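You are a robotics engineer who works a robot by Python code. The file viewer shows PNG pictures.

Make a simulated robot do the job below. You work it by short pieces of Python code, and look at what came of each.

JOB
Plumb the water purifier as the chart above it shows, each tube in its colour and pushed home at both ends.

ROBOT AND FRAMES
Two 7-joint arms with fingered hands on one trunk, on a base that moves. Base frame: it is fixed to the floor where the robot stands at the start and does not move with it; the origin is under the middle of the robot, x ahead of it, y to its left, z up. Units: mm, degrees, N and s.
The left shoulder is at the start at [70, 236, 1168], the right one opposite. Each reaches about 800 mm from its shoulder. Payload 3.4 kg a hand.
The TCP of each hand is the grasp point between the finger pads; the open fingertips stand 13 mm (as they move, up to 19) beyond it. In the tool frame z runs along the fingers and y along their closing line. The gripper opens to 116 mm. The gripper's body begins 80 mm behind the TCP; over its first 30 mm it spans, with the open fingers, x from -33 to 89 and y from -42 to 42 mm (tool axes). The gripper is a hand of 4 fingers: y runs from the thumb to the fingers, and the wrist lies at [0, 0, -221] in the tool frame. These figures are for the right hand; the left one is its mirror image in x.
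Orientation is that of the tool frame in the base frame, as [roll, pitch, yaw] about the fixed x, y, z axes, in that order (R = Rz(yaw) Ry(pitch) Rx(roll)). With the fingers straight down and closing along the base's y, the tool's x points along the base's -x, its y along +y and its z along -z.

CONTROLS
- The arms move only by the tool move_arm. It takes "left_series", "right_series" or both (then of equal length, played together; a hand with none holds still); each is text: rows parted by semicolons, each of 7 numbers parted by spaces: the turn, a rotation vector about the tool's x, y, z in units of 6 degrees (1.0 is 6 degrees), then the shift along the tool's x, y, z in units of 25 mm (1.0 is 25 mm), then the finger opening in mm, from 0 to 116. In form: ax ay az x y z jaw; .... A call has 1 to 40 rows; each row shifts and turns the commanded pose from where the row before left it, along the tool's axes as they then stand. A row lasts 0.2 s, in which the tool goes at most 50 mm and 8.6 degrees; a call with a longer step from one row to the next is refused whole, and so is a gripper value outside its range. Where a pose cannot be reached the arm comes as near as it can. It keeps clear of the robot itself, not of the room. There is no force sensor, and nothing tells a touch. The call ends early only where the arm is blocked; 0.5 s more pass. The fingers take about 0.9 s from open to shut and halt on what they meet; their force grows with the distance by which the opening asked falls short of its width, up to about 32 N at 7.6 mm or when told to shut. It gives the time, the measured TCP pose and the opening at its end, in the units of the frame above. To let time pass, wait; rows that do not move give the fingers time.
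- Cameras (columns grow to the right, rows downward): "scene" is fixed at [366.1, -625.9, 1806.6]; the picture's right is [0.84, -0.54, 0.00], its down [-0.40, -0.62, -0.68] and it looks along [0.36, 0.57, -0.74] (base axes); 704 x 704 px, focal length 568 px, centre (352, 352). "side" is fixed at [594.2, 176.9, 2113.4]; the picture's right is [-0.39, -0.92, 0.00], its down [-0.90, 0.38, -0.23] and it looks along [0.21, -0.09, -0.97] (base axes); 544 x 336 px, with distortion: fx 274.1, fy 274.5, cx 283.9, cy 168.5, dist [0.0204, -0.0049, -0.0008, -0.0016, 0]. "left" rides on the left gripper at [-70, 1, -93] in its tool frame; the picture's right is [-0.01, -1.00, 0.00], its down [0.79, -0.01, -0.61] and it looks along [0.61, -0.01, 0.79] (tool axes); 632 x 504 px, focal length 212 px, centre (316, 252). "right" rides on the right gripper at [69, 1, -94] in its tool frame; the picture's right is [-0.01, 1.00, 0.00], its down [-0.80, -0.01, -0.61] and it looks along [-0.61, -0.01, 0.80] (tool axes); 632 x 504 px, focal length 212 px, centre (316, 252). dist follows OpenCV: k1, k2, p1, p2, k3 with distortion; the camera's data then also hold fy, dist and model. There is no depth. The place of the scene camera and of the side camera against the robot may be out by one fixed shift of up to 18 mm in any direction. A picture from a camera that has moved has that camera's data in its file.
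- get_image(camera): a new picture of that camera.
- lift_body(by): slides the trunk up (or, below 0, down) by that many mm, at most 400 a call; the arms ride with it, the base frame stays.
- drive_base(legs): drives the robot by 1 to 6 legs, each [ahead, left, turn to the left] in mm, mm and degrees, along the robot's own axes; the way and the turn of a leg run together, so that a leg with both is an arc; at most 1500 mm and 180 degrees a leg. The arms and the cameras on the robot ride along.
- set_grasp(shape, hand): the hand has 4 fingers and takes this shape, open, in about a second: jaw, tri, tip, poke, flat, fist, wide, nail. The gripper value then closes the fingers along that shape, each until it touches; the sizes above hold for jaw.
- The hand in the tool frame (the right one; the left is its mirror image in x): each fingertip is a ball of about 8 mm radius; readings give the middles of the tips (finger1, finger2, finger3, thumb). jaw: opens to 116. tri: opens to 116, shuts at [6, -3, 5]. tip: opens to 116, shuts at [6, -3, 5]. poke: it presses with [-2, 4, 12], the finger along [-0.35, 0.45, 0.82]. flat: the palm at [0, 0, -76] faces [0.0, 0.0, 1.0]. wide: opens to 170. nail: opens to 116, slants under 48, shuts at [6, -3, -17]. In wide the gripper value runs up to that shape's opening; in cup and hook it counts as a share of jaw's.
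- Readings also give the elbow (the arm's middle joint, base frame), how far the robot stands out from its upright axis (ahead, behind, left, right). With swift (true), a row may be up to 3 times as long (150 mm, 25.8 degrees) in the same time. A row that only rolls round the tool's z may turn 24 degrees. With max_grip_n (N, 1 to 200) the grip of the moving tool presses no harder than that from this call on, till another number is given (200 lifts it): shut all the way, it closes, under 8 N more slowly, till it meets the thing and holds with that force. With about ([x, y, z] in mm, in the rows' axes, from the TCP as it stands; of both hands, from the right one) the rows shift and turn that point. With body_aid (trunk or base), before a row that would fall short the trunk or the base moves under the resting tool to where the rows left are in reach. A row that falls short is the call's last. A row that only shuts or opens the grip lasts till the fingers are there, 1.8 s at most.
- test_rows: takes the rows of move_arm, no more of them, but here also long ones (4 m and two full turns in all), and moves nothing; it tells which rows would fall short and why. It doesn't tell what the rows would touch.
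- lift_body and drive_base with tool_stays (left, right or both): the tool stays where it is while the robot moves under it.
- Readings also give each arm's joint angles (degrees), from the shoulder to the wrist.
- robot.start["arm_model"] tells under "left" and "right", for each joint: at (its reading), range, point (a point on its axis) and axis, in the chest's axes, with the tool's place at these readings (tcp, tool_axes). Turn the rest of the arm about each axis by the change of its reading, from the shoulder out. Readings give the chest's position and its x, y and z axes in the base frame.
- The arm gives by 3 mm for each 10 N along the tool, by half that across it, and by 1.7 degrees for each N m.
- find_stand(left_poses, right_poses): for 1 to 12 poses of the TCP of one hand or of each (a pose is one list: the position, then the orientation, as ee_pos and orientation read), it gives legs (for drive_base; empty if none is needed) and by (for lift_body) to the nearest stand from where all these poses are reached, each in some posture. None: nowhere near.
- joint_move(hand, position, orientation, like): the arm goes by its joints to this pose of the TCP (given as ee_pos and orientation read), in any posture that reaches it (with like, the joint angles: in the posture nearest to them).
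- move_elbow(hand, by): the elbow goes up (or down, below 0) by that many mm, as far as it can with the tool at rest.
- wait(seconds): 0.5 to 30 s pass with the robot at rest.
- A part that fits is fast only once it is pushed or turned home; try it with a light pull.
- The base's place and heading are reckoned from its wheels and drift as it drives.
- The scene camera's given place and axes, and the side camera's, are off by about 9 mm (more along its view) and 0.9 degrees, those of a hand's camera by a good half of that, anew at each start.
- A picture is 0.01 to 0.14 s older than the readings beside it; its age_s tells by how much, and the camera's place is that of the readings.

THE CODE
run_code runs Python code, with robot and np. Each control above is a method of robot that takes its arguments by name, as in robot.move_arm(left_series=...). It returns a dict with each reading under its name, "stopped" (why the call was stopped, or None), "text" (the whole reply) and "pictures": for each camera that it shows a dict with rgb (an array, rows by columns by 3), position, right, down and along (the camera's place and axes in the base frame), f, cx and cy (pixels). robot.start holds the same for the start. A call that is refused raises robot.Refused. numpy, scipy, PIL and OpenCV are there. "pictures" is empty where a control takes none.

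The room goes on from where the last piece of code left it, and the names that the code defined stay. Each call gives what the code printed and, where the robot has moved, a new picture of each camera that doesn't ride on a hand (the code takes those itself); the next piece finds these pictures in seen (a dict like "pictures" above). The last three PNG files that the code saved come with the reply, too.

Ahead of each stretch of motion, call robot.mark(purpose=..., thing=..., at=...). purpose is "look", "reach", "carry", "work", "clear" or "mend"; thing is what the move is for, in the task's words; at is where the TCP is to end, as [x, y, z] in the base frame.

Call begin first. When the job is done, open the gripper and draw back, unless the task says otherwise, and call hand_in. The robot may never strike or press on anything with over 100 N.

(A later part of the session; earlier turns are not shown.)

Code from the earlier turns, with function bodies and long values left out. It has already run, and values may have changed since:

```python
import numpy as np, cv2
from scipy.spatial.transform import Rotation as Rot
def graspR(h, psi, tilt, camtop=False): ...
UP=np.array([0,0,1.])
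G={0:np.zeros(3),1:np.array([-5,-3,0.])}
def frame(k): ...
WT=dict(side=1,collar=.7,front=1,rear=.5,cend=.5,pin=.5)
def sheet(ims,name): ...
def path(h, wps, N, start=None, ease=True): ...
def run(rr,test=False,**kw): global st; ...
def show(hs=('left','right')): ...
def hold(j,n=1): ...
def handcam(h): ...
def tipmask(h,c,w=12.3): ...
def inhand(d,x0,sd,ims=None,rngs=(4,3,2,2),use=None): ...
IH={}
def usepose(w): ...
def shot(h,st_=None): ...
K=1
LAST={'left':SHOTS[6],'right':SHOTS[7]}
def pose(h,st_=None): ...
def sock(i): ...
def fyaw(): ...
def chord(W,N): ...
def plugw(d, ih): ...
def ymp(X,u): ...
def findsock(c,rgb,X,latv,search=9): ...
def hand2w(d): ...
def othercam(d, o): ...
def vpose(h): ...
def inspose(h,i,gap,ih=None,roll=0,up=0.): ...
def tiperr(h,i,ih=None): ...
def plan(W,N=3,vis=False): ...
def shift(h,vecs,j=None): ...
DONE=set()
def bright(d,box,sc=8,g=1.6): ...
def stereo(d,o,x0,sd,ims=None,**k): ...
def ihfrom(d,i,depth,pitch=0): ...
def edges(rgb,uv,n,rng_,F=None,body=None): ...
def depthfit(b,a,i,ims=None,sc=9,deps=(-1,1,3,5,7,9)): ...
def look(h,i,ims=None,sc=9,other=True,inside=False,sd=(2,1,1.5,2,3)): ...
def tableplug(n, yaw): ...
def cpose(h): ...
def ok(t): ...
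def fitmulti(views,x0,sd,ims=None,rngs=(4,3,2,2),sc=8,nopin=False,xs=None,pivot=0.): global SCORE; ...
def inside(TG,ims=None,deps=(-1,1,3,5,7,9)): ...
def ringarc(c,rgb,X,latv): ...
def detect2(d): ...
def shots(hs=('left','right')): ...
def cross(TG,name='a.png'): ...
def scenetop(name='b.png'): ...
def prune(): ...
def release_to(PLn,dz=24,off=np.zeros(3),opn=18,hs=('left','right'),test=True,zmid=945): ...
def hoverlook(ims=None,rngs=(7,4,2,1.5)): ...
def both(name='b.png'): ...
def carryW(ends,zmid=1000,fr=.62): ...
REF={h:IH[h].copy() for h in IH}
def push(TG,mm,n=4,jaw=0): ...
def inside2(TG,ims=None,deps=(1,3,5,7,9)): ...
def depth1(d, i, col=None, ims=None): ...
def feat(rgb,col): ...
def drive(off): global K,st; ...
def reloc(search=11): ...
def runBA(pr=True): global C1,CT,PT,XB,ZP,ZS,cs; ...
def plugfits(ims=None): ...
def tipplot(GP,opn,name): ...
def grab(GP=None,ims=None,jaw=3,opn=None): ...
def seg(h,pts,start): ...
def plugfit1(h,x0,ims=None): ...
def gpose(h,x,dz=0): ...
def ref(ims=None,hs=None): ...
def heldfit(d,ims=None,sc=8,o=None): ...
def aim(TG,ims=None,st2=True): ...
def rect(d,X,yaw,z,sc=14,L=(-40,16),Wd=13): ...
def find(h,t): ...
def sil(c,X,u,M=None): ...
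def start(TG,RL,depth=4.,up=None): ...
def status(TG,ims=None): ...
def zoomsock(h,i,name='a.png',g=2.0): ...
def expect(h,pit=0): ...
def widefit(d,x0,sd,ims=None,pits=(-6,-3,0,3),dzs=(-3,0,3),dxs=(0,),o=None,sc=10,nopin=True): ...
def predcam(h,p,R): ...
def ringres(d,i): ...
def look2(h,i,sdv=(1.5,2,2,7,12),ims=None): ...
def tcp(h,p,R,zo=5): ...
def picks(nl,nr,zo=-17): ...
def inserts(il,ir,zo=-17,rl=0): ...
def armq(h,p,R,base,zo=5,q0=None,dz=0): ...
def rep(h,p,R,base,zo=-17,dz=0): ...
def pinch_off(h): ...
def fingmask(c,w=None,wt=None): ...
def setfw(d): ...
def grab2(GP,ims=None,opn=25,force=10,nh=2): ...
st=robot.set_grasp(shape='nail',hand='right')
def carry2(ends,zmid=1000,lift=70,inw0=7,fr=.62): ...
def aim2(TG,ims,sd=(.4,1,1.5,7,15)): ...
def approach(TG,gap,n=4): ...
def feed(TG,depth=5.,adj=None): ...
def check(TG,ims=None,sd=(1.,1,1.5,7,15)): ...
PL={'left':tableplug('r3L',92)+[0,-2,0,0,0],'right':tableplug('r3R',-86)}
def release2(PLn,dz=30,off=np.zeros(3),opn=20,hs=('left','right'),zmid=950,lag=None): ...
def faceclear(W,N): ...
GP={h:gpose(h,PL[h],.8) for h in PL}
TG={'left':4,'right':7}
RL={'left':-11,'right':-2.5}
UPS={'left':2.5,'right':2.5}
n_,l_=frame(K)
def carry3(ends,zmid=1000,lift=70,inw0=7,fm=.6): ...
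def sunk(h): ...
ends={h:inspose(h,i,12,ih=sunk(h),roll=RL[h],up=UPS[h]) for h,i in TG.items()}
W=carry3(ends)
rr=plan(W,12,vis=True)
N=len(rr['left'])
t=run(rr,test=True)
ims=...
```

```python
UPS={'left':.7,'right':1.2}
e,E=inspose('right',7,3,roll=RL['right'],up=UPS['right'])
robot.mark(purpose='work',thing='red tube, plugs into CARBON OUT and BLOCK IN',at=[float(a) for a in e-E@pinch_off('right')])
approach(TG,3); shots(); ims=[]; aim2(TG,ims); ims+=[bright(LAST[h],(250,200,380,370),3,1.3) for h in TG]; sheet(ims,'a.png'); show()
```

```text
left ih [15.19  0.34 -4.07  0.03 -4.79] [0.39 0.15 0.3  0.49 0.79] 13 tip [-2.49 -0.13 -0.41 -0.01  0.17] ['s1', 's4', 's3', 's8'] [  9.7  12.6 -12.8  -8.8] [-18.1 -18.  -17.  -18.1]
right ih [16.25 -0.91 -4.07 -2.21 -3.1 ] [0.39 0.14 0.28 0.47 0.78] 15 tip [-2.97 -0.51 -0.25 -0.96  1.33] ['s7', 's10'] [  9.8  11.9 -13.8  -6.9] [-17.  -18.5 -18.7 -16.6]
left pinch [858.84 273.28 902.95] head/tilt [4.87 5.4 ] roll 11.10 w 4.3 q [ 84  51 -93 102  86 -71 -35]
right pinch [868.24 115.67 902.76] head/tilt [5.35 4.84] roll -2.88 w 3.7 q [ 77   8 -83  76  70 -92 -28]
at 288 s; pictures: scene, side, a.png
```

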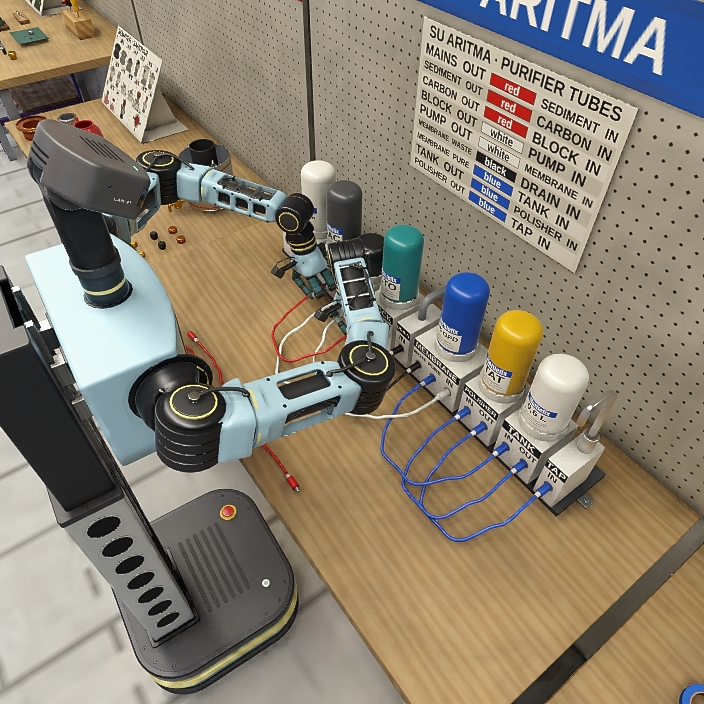

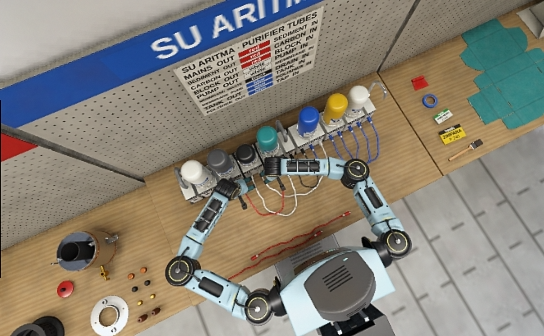

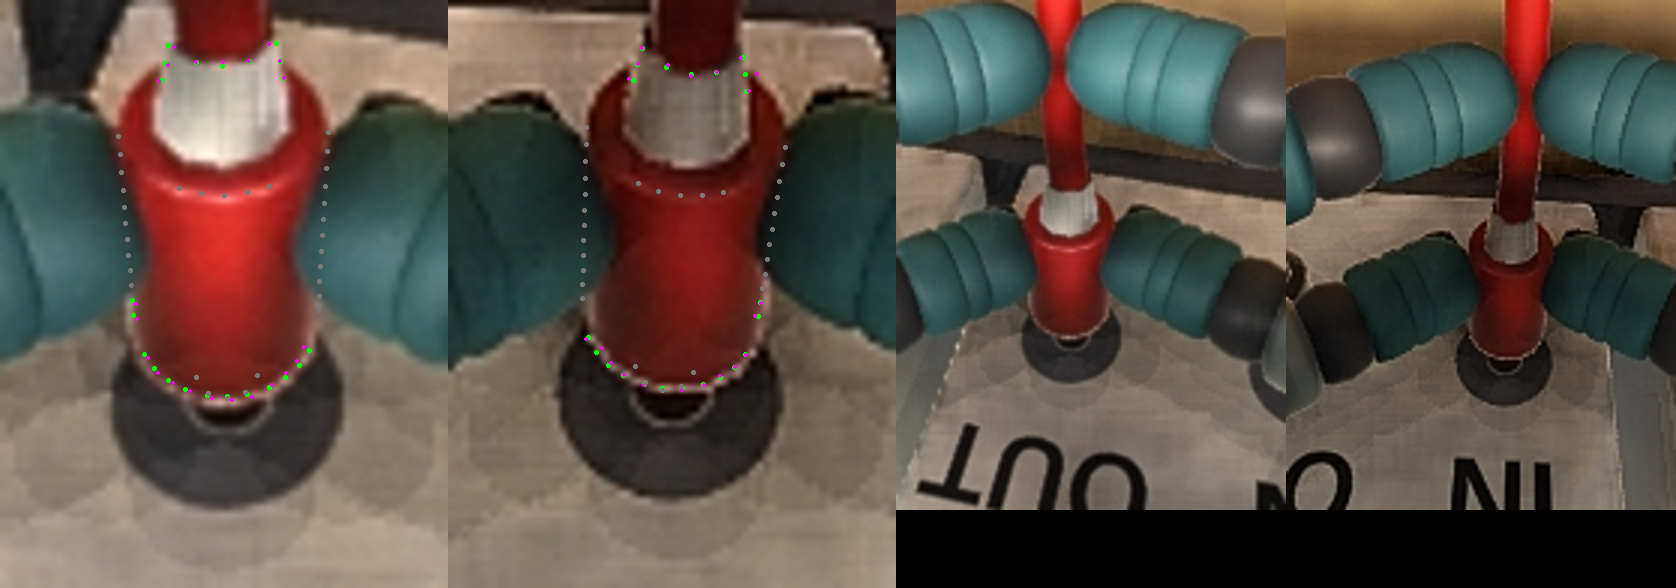

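```python
robot.mark(purpose='work',thing='red tube, plugs into CARBON OUT and BLOCK IN',at=[float(a) for a in np.array(st['right_ee_pos'])+n_*7])
feed(TG,6.5,{'left':-UP*.25,'right':-UP*.2-l_*.15}); DONE.update(TG.values()); check(TG)
```

```text
left ih [13.75  0.43 -8.7   0.25 -9.02] 10 tip [ 0.98 -0.96 -4.9  -0.67 -3.8 ] d1 -1.0 p2f 22.5 [  9.7  10.2 -10.5  -8.8] 0.0007
right ih [15.62 -0.84 -5.43 -2.05 -4.32] 14 tip [ 3.67 -0.3  -0.34 -0.77  0.31] d1 2.9 p2f 21.3 [  9.8  10.8 -11.9  -6.9] 0.0007
at 289 s; pictures: scene, side, a.png
```

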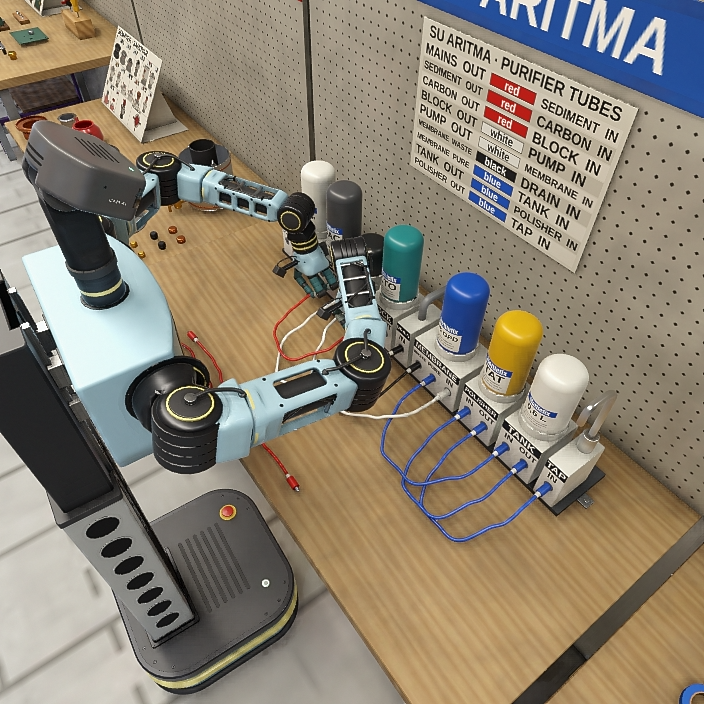

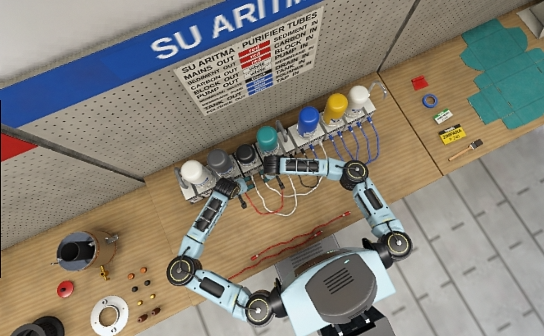

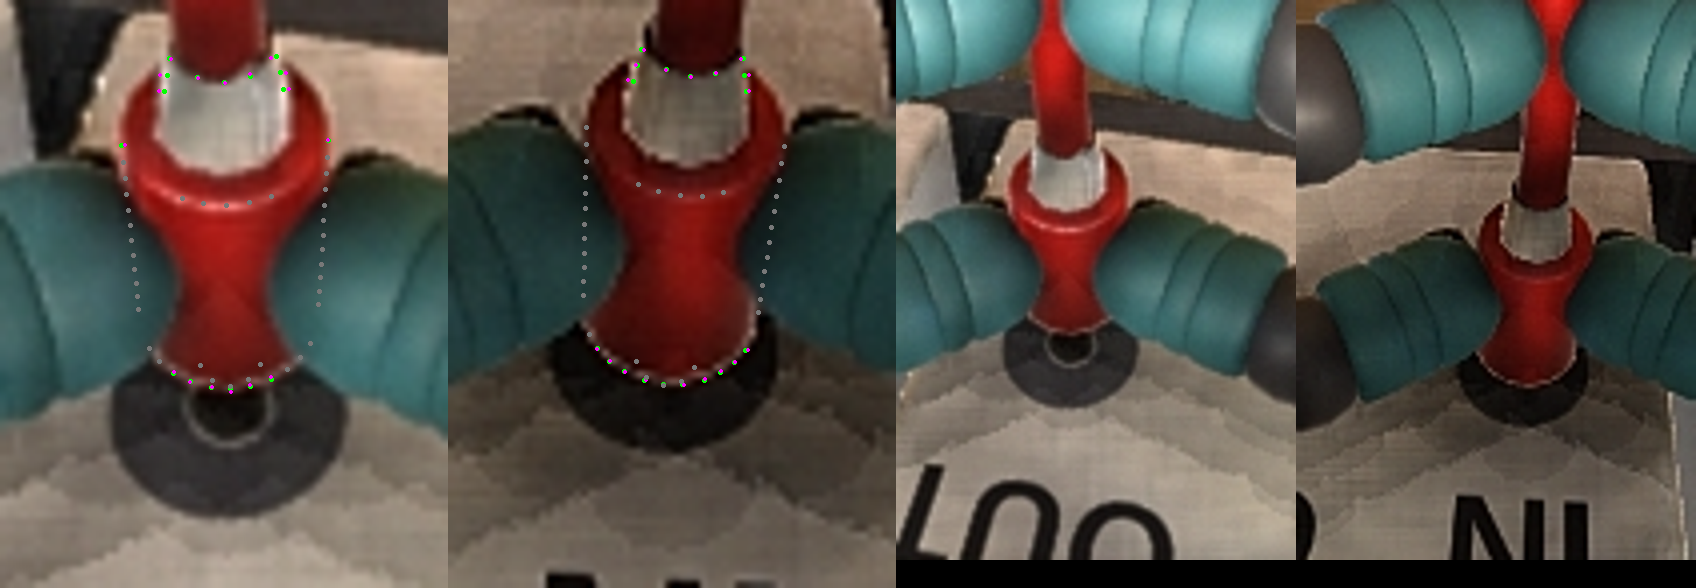

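```python
robot.mark(purpose='mend',thing='red tube, plug at CARBON OUT',at=[float(a) for a in np.array(st['left_ee_pos'])-n_*3+UP*4])
run({'left':shift('left',[-n_*3.2,-n_*3+UP*1.2,-n_*1.4+UP*3.2+l_*.5,n_*0],0)})
robot.mark(purpose='work',thing='red tube, plug into BLOCK IN',at=[float(a) for a in np.array(st['right_ee_pos'])+n_*5])
run({'right':np.r_[hold(0),shift('right',[n_*1.6-UP*.3,n_*2.4-UP*.3,n_*2.5,n_*2.4,n_*0],0)]},max_grip_n=26)
check(TG)
```

```text
left ih [13.97 -0.24 -8.34 -1.54 -8.76] 11 tip [-3.28 -0.88  0.25 -2.32 -3.37] d1 -1.6 p2f 26.9 [ 10.   10.2 -10.5  -8.8] -0.0004
right ih [15.1  -1.09 -5.95 -2.3  -2.19] 13 tip [10.35  0.25 -0.45 -0.94  2.65] d1 8.4 p2f 14.2 [  9.8  10.5 -11.9  -6.9] -0.0004
at 293 s; pictures: scene, side, a.png
```

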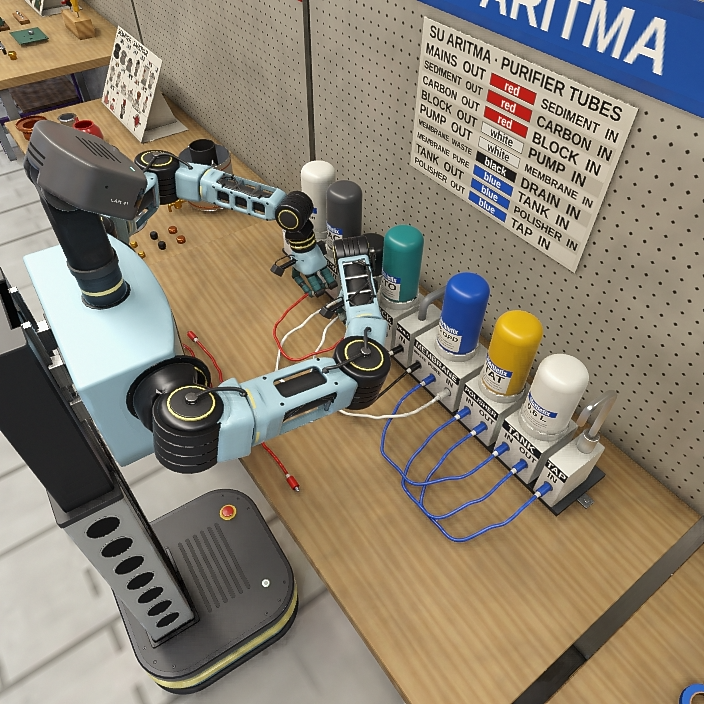

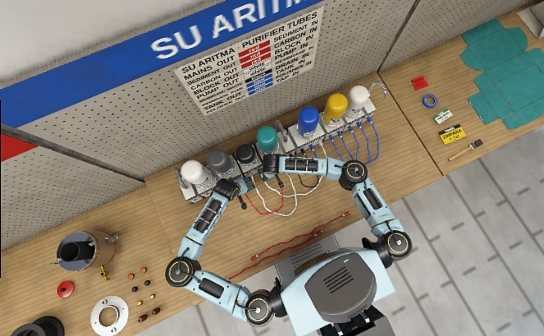

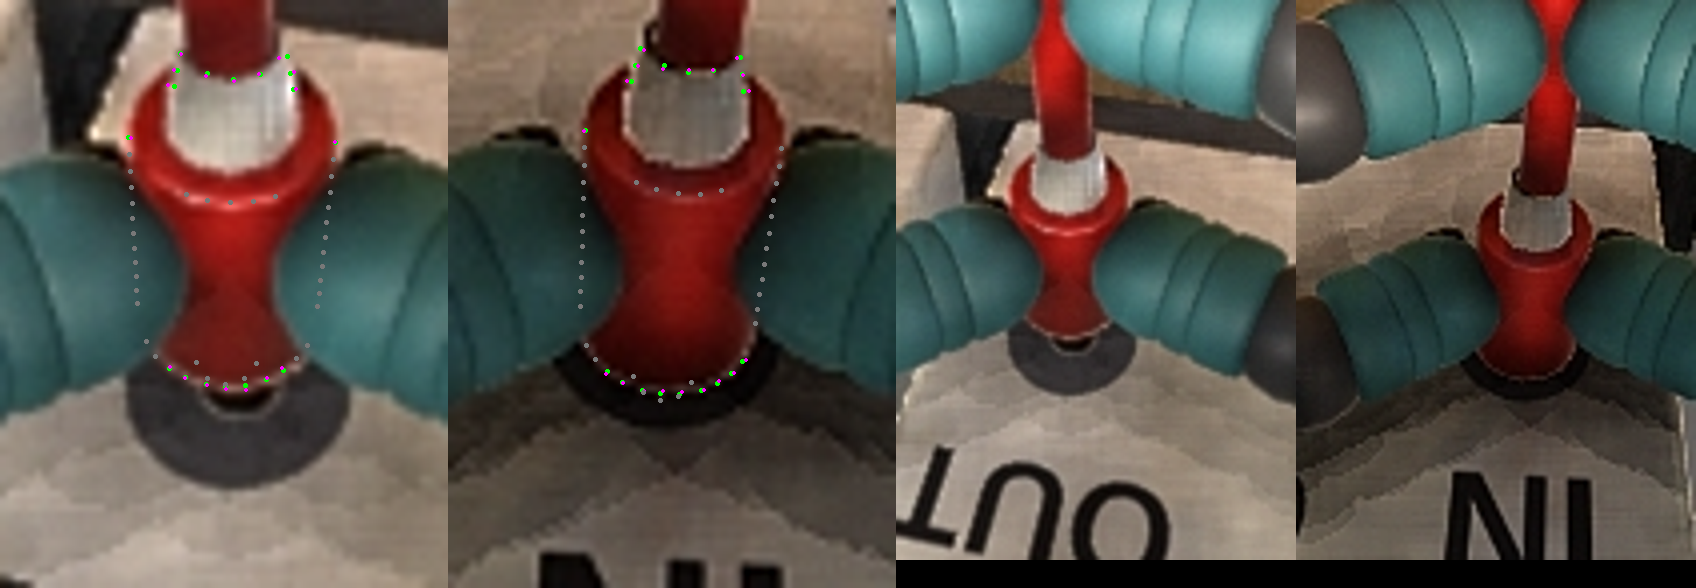

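```python
IH['left']=np.array([13.8,0,-8.2,-.8,-8.8]); UPS['left']=2.
e,E=inspose('left',4,5,roll=RL['left'],up=2.)
robot.mark(purpose='work',thing='red tube, light pull at BLOCK IN',at=[float(a) for a in np.array(st['right_ee_pos'])-n_*2])
rL=plan({'left':[(1,e,E,0)]},4,vis=True)['left']; rR=shift('right',[-n_*2.5]*3+[n_*0],0)
run({'left':rL,'right':rR},max_grip_n=9)
REF['left']=IH['left'].copy(); check(TG,sd=(.5,1,1.5,7,15))
```

```text
left ih [13.87  0.54 -8.54  0.03 -8.58] 12 tip [-3.11  0.7  -1.07  1.33  1.57] d1 -1.7 p2f 27.3 [ 10.   10.3 -10.5  -8.3] -0.0034
right ih [15.26 -0.98 -4.41 -1.59 -2.7 ] 14 tip [ 8.08  0.14  0.42 -0.34  2.04] d1 8.0 p2f 16.5 [  9.8  10.5 -11.9  -6.9] -0.0034
at 294 s; pictures: scene, side, a.png
```

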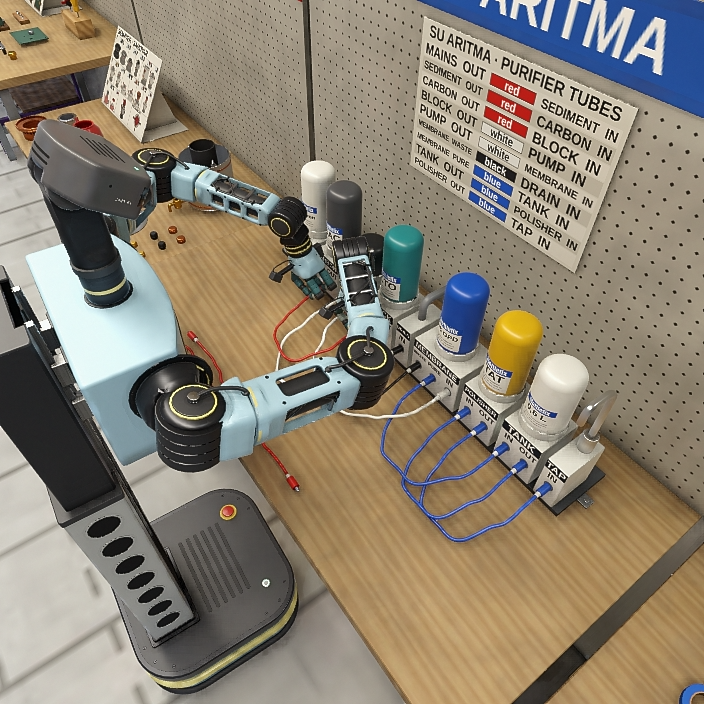

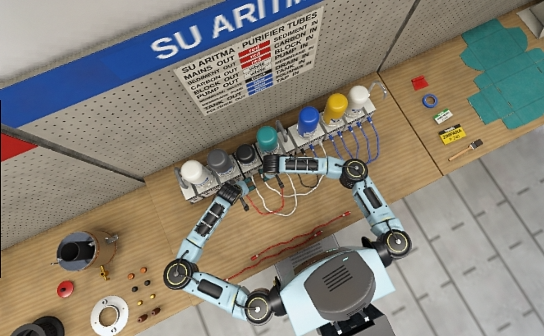

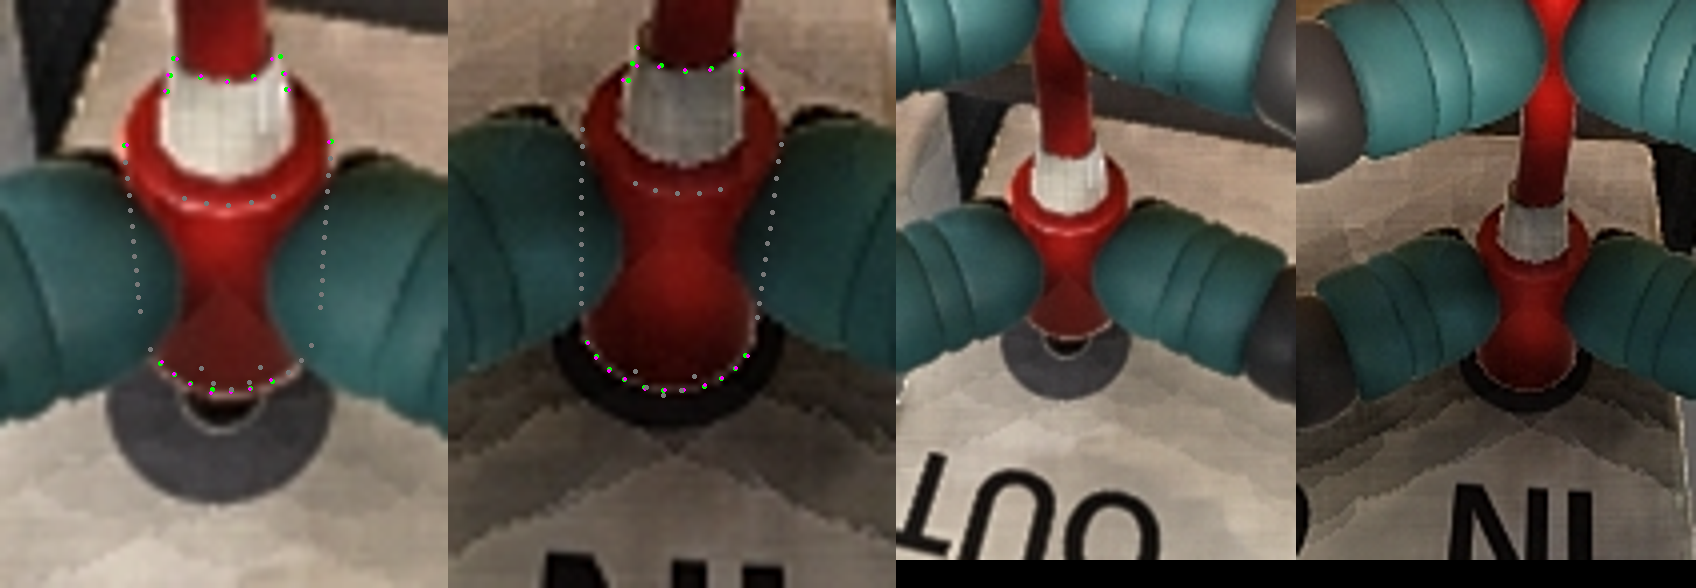

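```python
robot.mark(purpose='work',thing='red tube, plug into CARBON OUT',at=[float(a) for a in np.array(st['left_ee_pos'])+n_*6])
feed({'left':4},4.5,{'left':-UP*.1+l_*.1}); check({'left':4})
```

```text
left ih [14.03  0.33 -9.42 -0.65 -8.52] 14 tip [ 2.1   0.21 -1.15  0.56  1.73] d1 0.8 p2f 22.4 [ 10.   10.3 -10.5  -8.3] -0.003
at 295 s; pictures: scene, side, a.png
```

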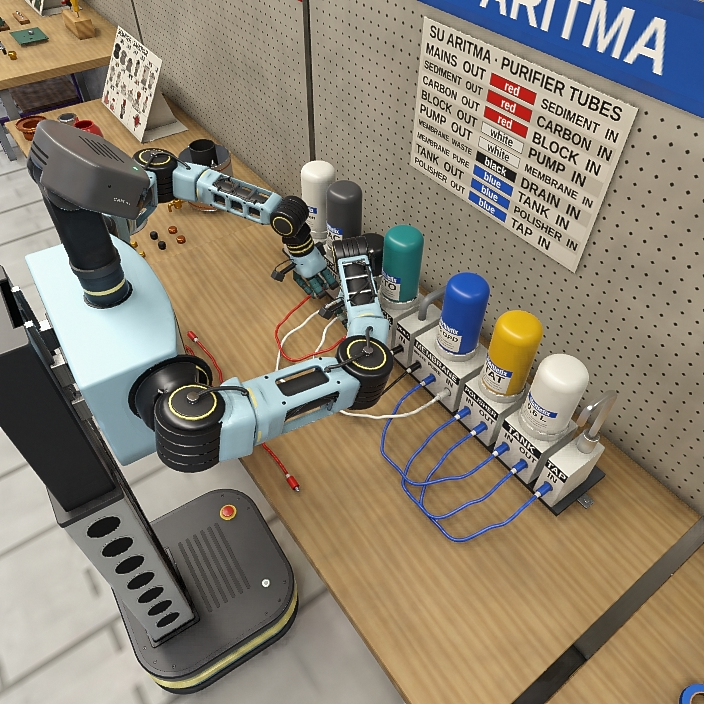

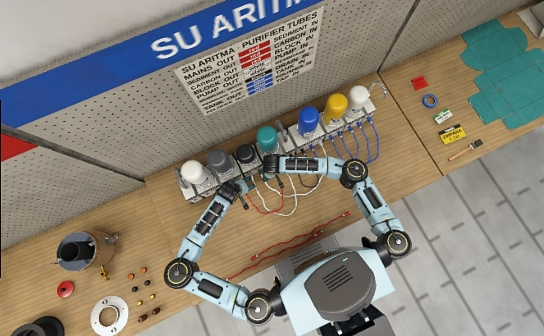

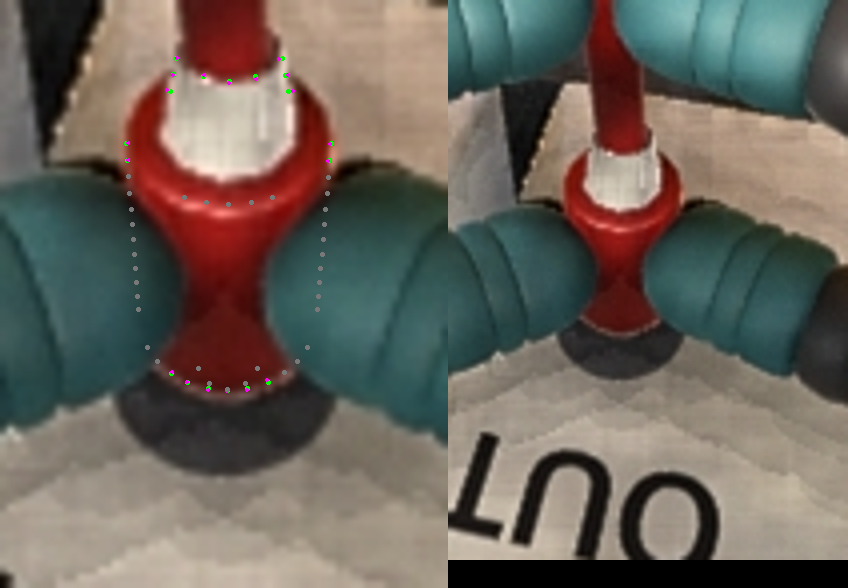

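```python
run({'left':shift('left',[n_*1.4+UP*.2,n_*1.6,n_*1.6,n_*0],0)}); check({'left':4})
```

```text
left ih [14.03  0.45 -9.78 -0.13 -8.16] 14 tip [ 5.28 -0.05 -1.36  1.19  2.14] d1 1.8 p2f 19.3 [ 10.   10.3 -10.5  -8.3] -0.0019
at 296 s; pictures: scene, side, a.png
```

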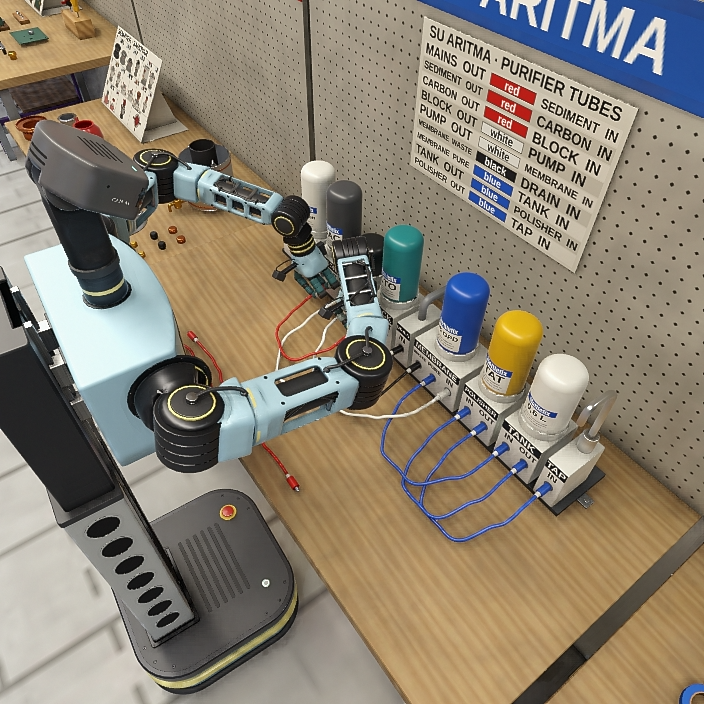

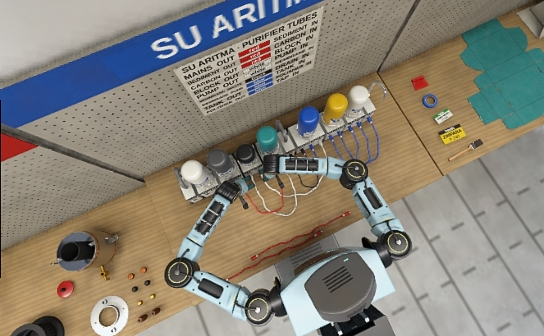

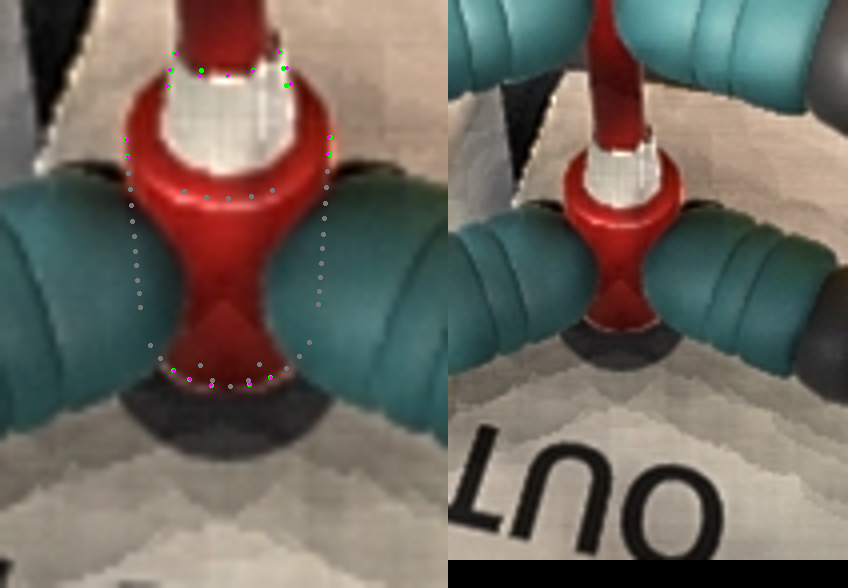

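```python
run({'left':shift('left',[n_*1.8,n_*1.9,n_*1.9,n_*1.9,n_*0],0),'right':hold(19,5)}); check({'left':4})
ims=[]; print(depth1(LAST['right'],7,col='red',ims=ims)); ims.append(bright(LAST['right'],(265,220,365,360),4,1.8)); sheet(ims,'b.png')
```

```text
left ih [ 13.44   0.39 -10.64  -1.26  -9.24] 12 tip [10.97 -0.22 -1.52 -0.13  1.74] d1 8.4 p2f 13.2 [  9.2  10.5 -10.5  -8.3] 0.0004
8.387379929657316
at 298 s; pictures: scene, side, a.png, b.png
```

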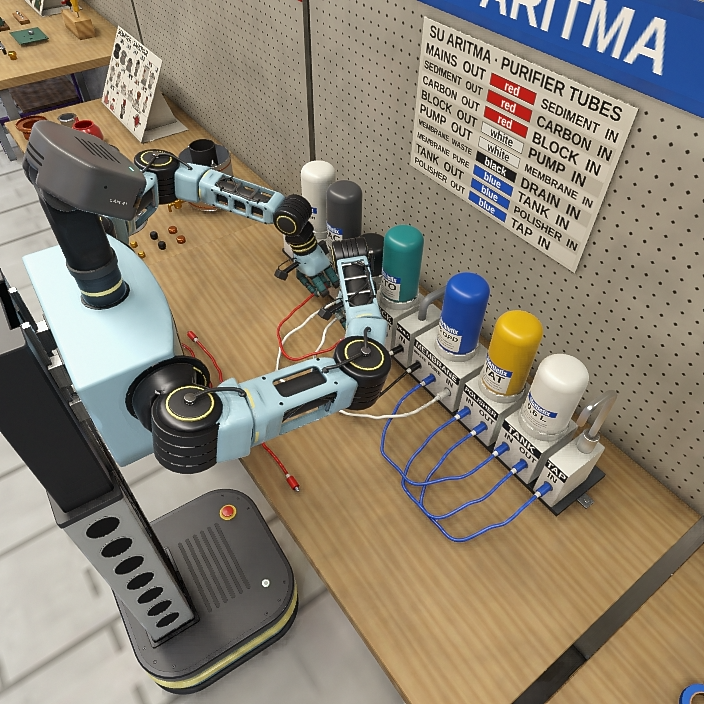

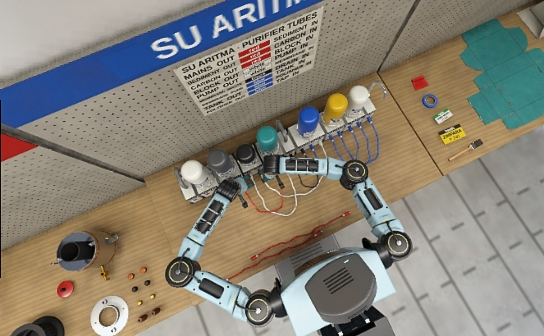

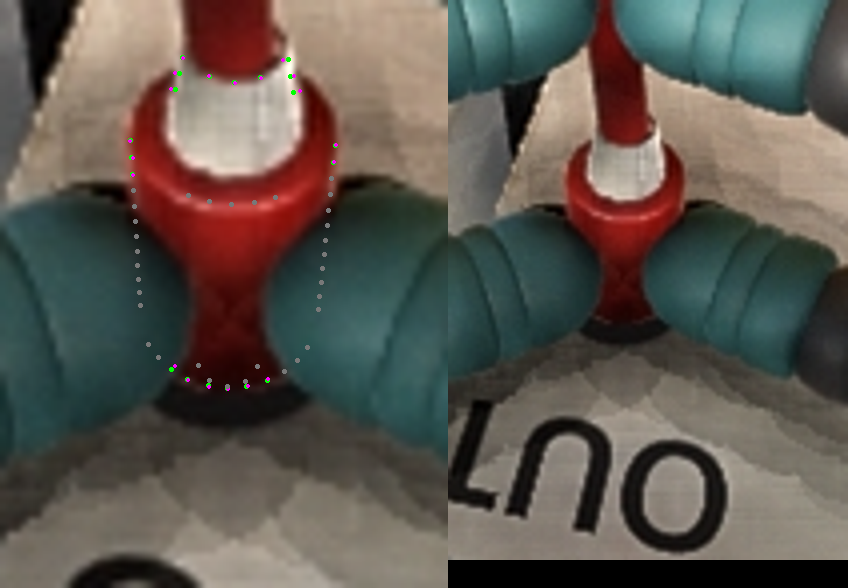

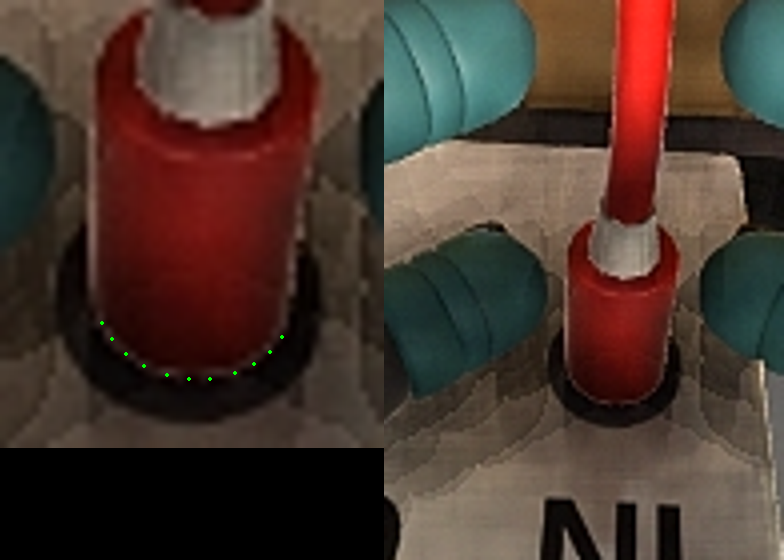

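```python
robot.mark(purpose='work',thing='red tube, light pull at CARBON OUT',at=[float(a) for a in np.array(st['left_ee_pos'])-n_*2])
push({'left':4},-8,n=3,jaw=0); check({'left':4},sd=(1,1,1.5,7,15)); sc_=scenetop('b.png')
for b in ((225,130),(225,180),(235,250),(245,290),(260,290)):
    print('base',b)
    for h,n,y in (('left','r2L',93),('right','r2R',-86.5),('left','r1L',93),('right','r1R',-86.5)):
        print('  ',n,rep(h,*gpose(h,tableplug(n,y)),b))
```

```text
left ih [13.85  0.71 -9.72 -0.69 -5.38] 12 tip [ 9.62  0.34 -0.01  1.29  5.27] d1 7.7 p2f 14.8 [  9.2  10.5 -10.5  -8.3] -0.0029
base (225, 130)
   r2L [82, 59, -109, 133, 69, -75, 81]
   r2R [57, 69, -81, 131, 66, -82, 59]
   r1L [85, 99, -113, 138, 68, -71, 47]
   r1R [57, 37, -84, 127, 60, -95, 84]
base (225, 180)
   r2L [81, 48, -107, 130, 70, -77, 89]
   r2R [56, 79, -80, 131, 69, -77, 50]
   r1L [83, 89, -113, 141, 66, -72, 60]
   r1R [56, 48, -84, 132, 61, -91, 79]
base (235, 250)
   r2L [80, 32, -105, 124, 71, -79, 99]
   r2R [56, 91, -81, 129, 74, -70, 36]
   r1L [81, 73, -113, 144, 63, -75, 79] FAIL 0.006
   r1R [55, 66, -83, 139, 62, -85, 69]
base (245, 290)
   r2L [79, 23, -104, 120, 72, -80, 104]
   r2R [56, 97, -83, 126, 77, -67, 28]
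   r1L [80, 63, -112, 144, 62, -77, 90] FAIL 0.019
   r1R [54, 77, -83, 141, 62, -80, 63]
base (260, 290)
   r2L [79, 23, -105, 123, 71, -80, 107]
   r2R [55, 100, -84, 129, 76, -65, 29]
   r1L [79, 64, -113, 144, 59, -78, 92] FAIL 0.120
   r1R [53, 79, -84, 144, 61, -79, 64] FAIL 0.011
at 298 s; pictures: scene, side, a.png, b.png
```

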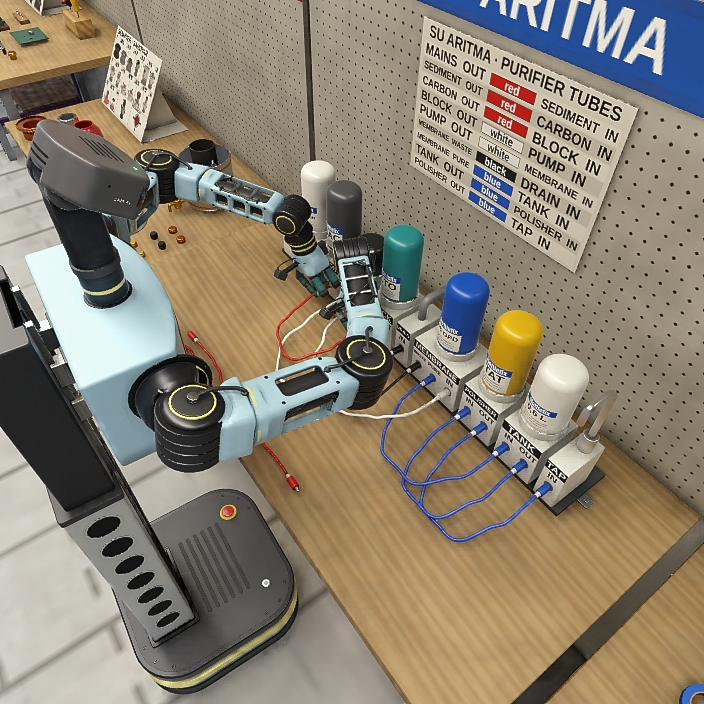

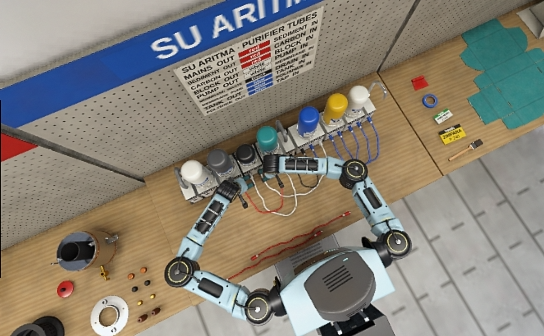

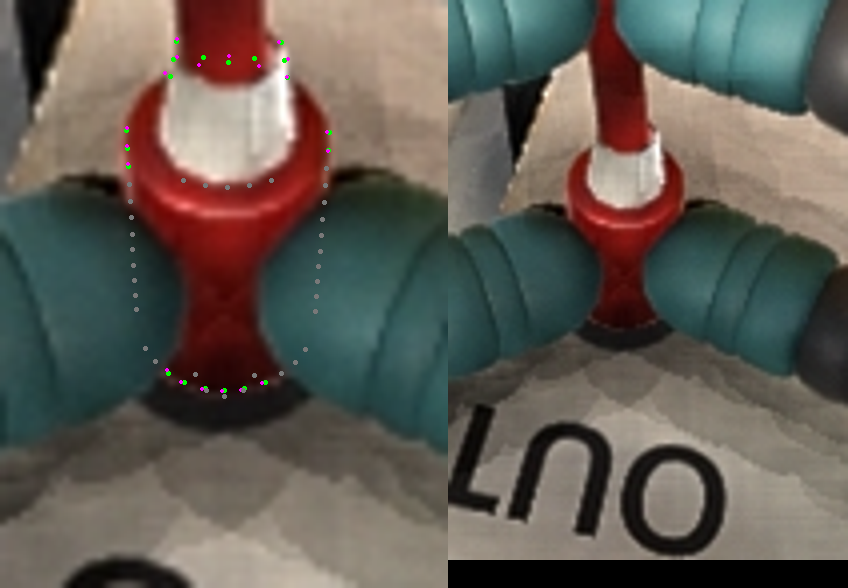

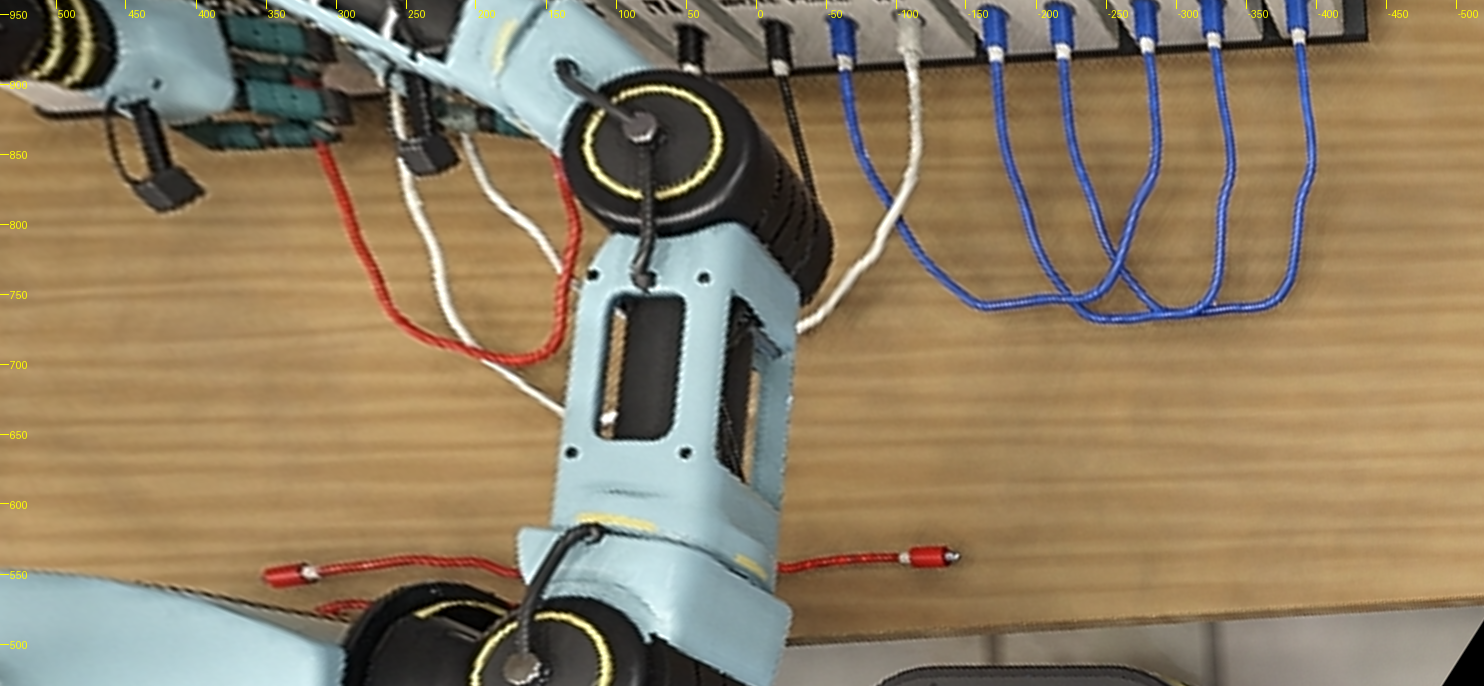

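```python
B=(310,290); OFF=np.array([B[0]-341.6,B[1]-89,0.])
PL={'left':tableplug('r2L',95)+[0,-2,0,0,0],'right':tableplug('r2R',-90)}; print(PL)
for h in PL: print(h,rep(h,*gpose(h,PL[h]),B),rep(h,*gpose(h,PL[h],130),B))
for h,i in (('left',2),('right',3)): print(i,rep(h,sock(i)-n_*14,graspR(h,4,5),B))
shots()
rr,W=release2(PL,off=OFF,opn=19,hs=('left','right'),lag={'left':.5,'right':.6}); N=len(rr['left'])-1
rr['left'][:,6]=19; 
print(N,[int(np.linalg.norm(a[0]-b[0])) for a,b in zip(path('left',W['left'],N),path('right',W['right'],N))]); print(faceclear(W,N))
t=run(rr,test=True)
```

```text
{'left': array([544.63, 347.68, 848.01,  95.5 ,   0.  ]), 'right': array([ 563.39, -131.77,  848.01,  -89.5 ,    0.  ])}
left [76, 20, -106, 130, 67, -83, 118] [97, 21, -92, 135, 95, -86, 120]
right [53, 110, -87, 137, 73, -60, 32] [71, 120, -73, 144, 96, -83, 24]
2 [89, 23, -100, 81, 86, -77, -27]
3 [77, 3, -84, 62, 72, -86, -35]
26 [157, 159, 160, 161, 161, 162, 162, 167, 179, 197, 220, 247, 276, 304, 329, 349, 364, 379, 392, 403, 414, 423, 430, 436, 442, 446, 448]
{'left': [7, 8, 9, 12, 15, 20, 26, 32, 39, 47, 55, 65, 75, 87, 99, 112, 125, 139, 153, 167, 181, 194, 206, 217, 227, 235, 240], 'right': [3, 3, 5, 7, 10, 14, 19, 28, 39, 51, 65, 80, 97, 114, 130, 145, 158, 171, 184, 197, 208, 219, 229, 238, 245, 249, 252]}
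test: right hand would fall short: row 20 (row 20: joint 4 at its end (1 is at the shoulder); short by 22.0 mm and 4.0 degrees; another posture of the arm reaches the last pose; with body_aid the robot looks for a place from which the rows are in reach)
left fingertips at the last pose, as now bent (base frame): [[588.0, 94.0, 874.0], [586.0, 132.0, 878.0], [565.0, 130.0, 877.0], [571.0, 93.0, 874.0]]
right fingertips at the last pose, as now bent (base frame): [[611.0, -280.0, 874.0], [612.0, -318.0, 874.0], [576.0, -319.0, 874.0], [576.0, -281.0, 873.0]]
at 298 s; pictures: scene, side
```

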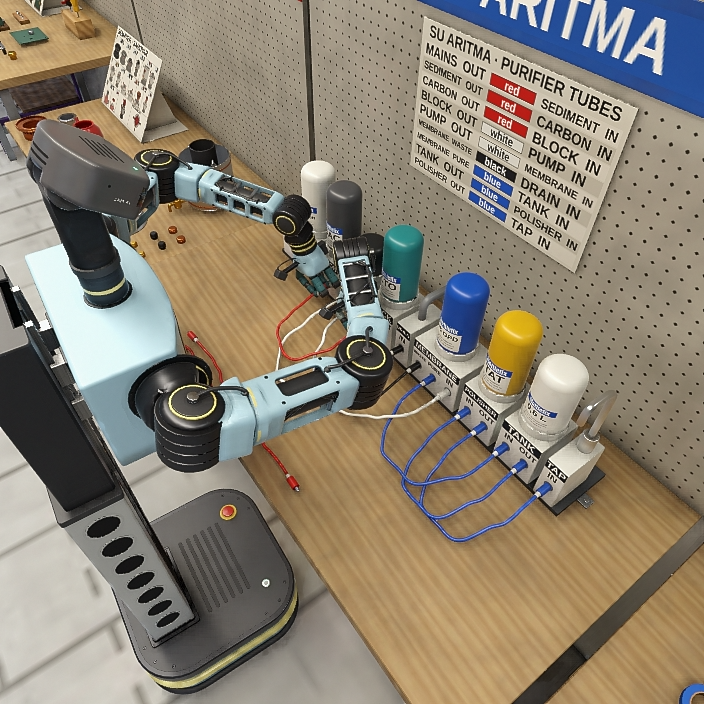

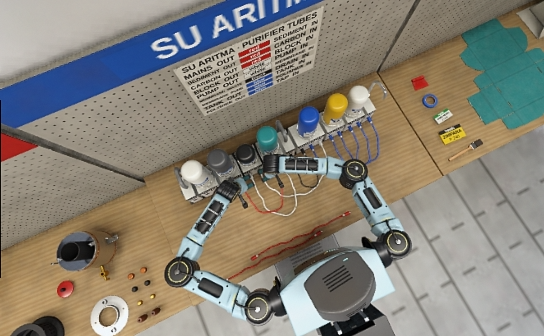

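```python
B=(286,298); OFF=np.array([B[0]-341.6,B[1]-89,0.])
for h in PL: print(h,rep(h,*gpose(h,PL[h]),B),rep(h,*gpose(h,PL[h],100),B))
for h,i in (('left',2),('right',3)): print(i,rep(h,sock(i)-n_*14,graspR(h,4,5),B))
rr,W=release2(PL,off=OFF,opn=19,hs=('left','right'),lag={'left':.5,'right':.68},zmid=945)
W['right'][1][1][0]+=45
def fin(W,opn=19,j2=None):
    rr=plan(W,10,vis=True); rr={h:np.r_[hold(opn),rr[h]] for h in rr}
    for h in rr: rr[h][:,6]=np.where(rr[h][:,6]>opn+2,(j2 or {}).get(h,25),opn)
    return rr
rr=fin(W,19,{'left':19}); N=len(rr['left'])-1; print(N,faceclear(W,N))
t=run(rr,test=True)
```

```text
left [77, 20, -105, 125, 69, -82, 114] [92, 20, -96, 130, 89, -85, 116]
right [54, 106, -85, 132, 75, -62, 30] [67, 114, -76, 138, 90, -79, 25]
2 [88, 18, -100, 72, 87, -77, -32]
3 [78, 0, -83, 54, 73, -85, -41]
27 {'left': [7, 8, 9, 12, 15, 19, 24, 30, 36, 42, 49, 56, 64, 73, 83, 94, 105, 117, 129, 141, 153, 165, 176, 187, 197, 206, 213, 216], 'right': [3, 4, 5, 7, 10, 13, 18, 25, 33, 40, 48, 56, 66, 77, 89, 101, 113, 126, 138, 151, 164, 177, 189, 200, 210, 219, 225, 229]}
test: every row is in reach
left fingertips at the last pose, as now bent (base frame): [[613.0, 86.0, 874.0], [610.0, 124.0, 877.0], [589.0, 122.0, 876.0], [596.0, 85.0, 874.0]]
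right fingertips at the last pose, as now bent (base frame): [[635.0, -288.0, 874.0], [636.0, -326.0, 874.0], [600.0, -327.0, 874.0], [600.0, -289.0, 873.0]]
at 298 s; pictures: scene, side
```

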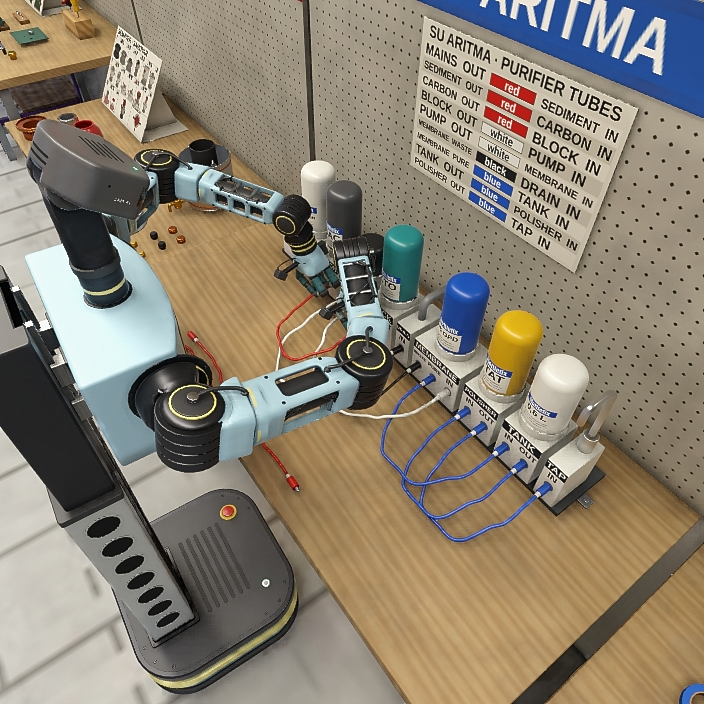

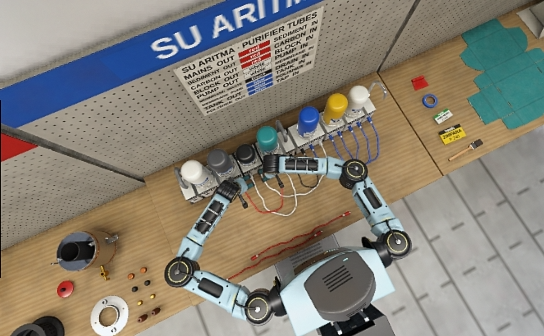

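```python
g,Gm=gpose('left',PL['left'],30)
robot.mark(purpose='reach',thing='red tube for SEDIMENT OUT to CARBON IN',at=[float(a) for a in g-Gm@pinch_off('left')])
run(rr); drive(OFF); prune(); shots(); ims=[]; plugfits(ims); sheet(ims,'a.png'); both(); show()
```

```text
[295.3, 301.0, 0.6] None
left [544.55 347.14 848.01  98.49  -0.  ] [-0.08 -0.55  0.    2.98 -0.  ] score 34 []
right [ 564.2  -131.66  848.01  -87.69    0.  ] [ 0.81  0.11 -0.    1.81  0.  ] score 32 []
left pinch [547.52 331.4  874.58] head/tilt [95.47  0.69] roll -0.23 w 19.9 q [ 78  20 -99 128  73 -88 114]
right pinch [ 565.35 -118.18  873.29] head/tilt [-89.08   0.26] roll 0.24 w 25.2 q [ 59 112 -84 137  80 -66  28]
at 308 s; pictures: scene, side, a.png, b.png
```

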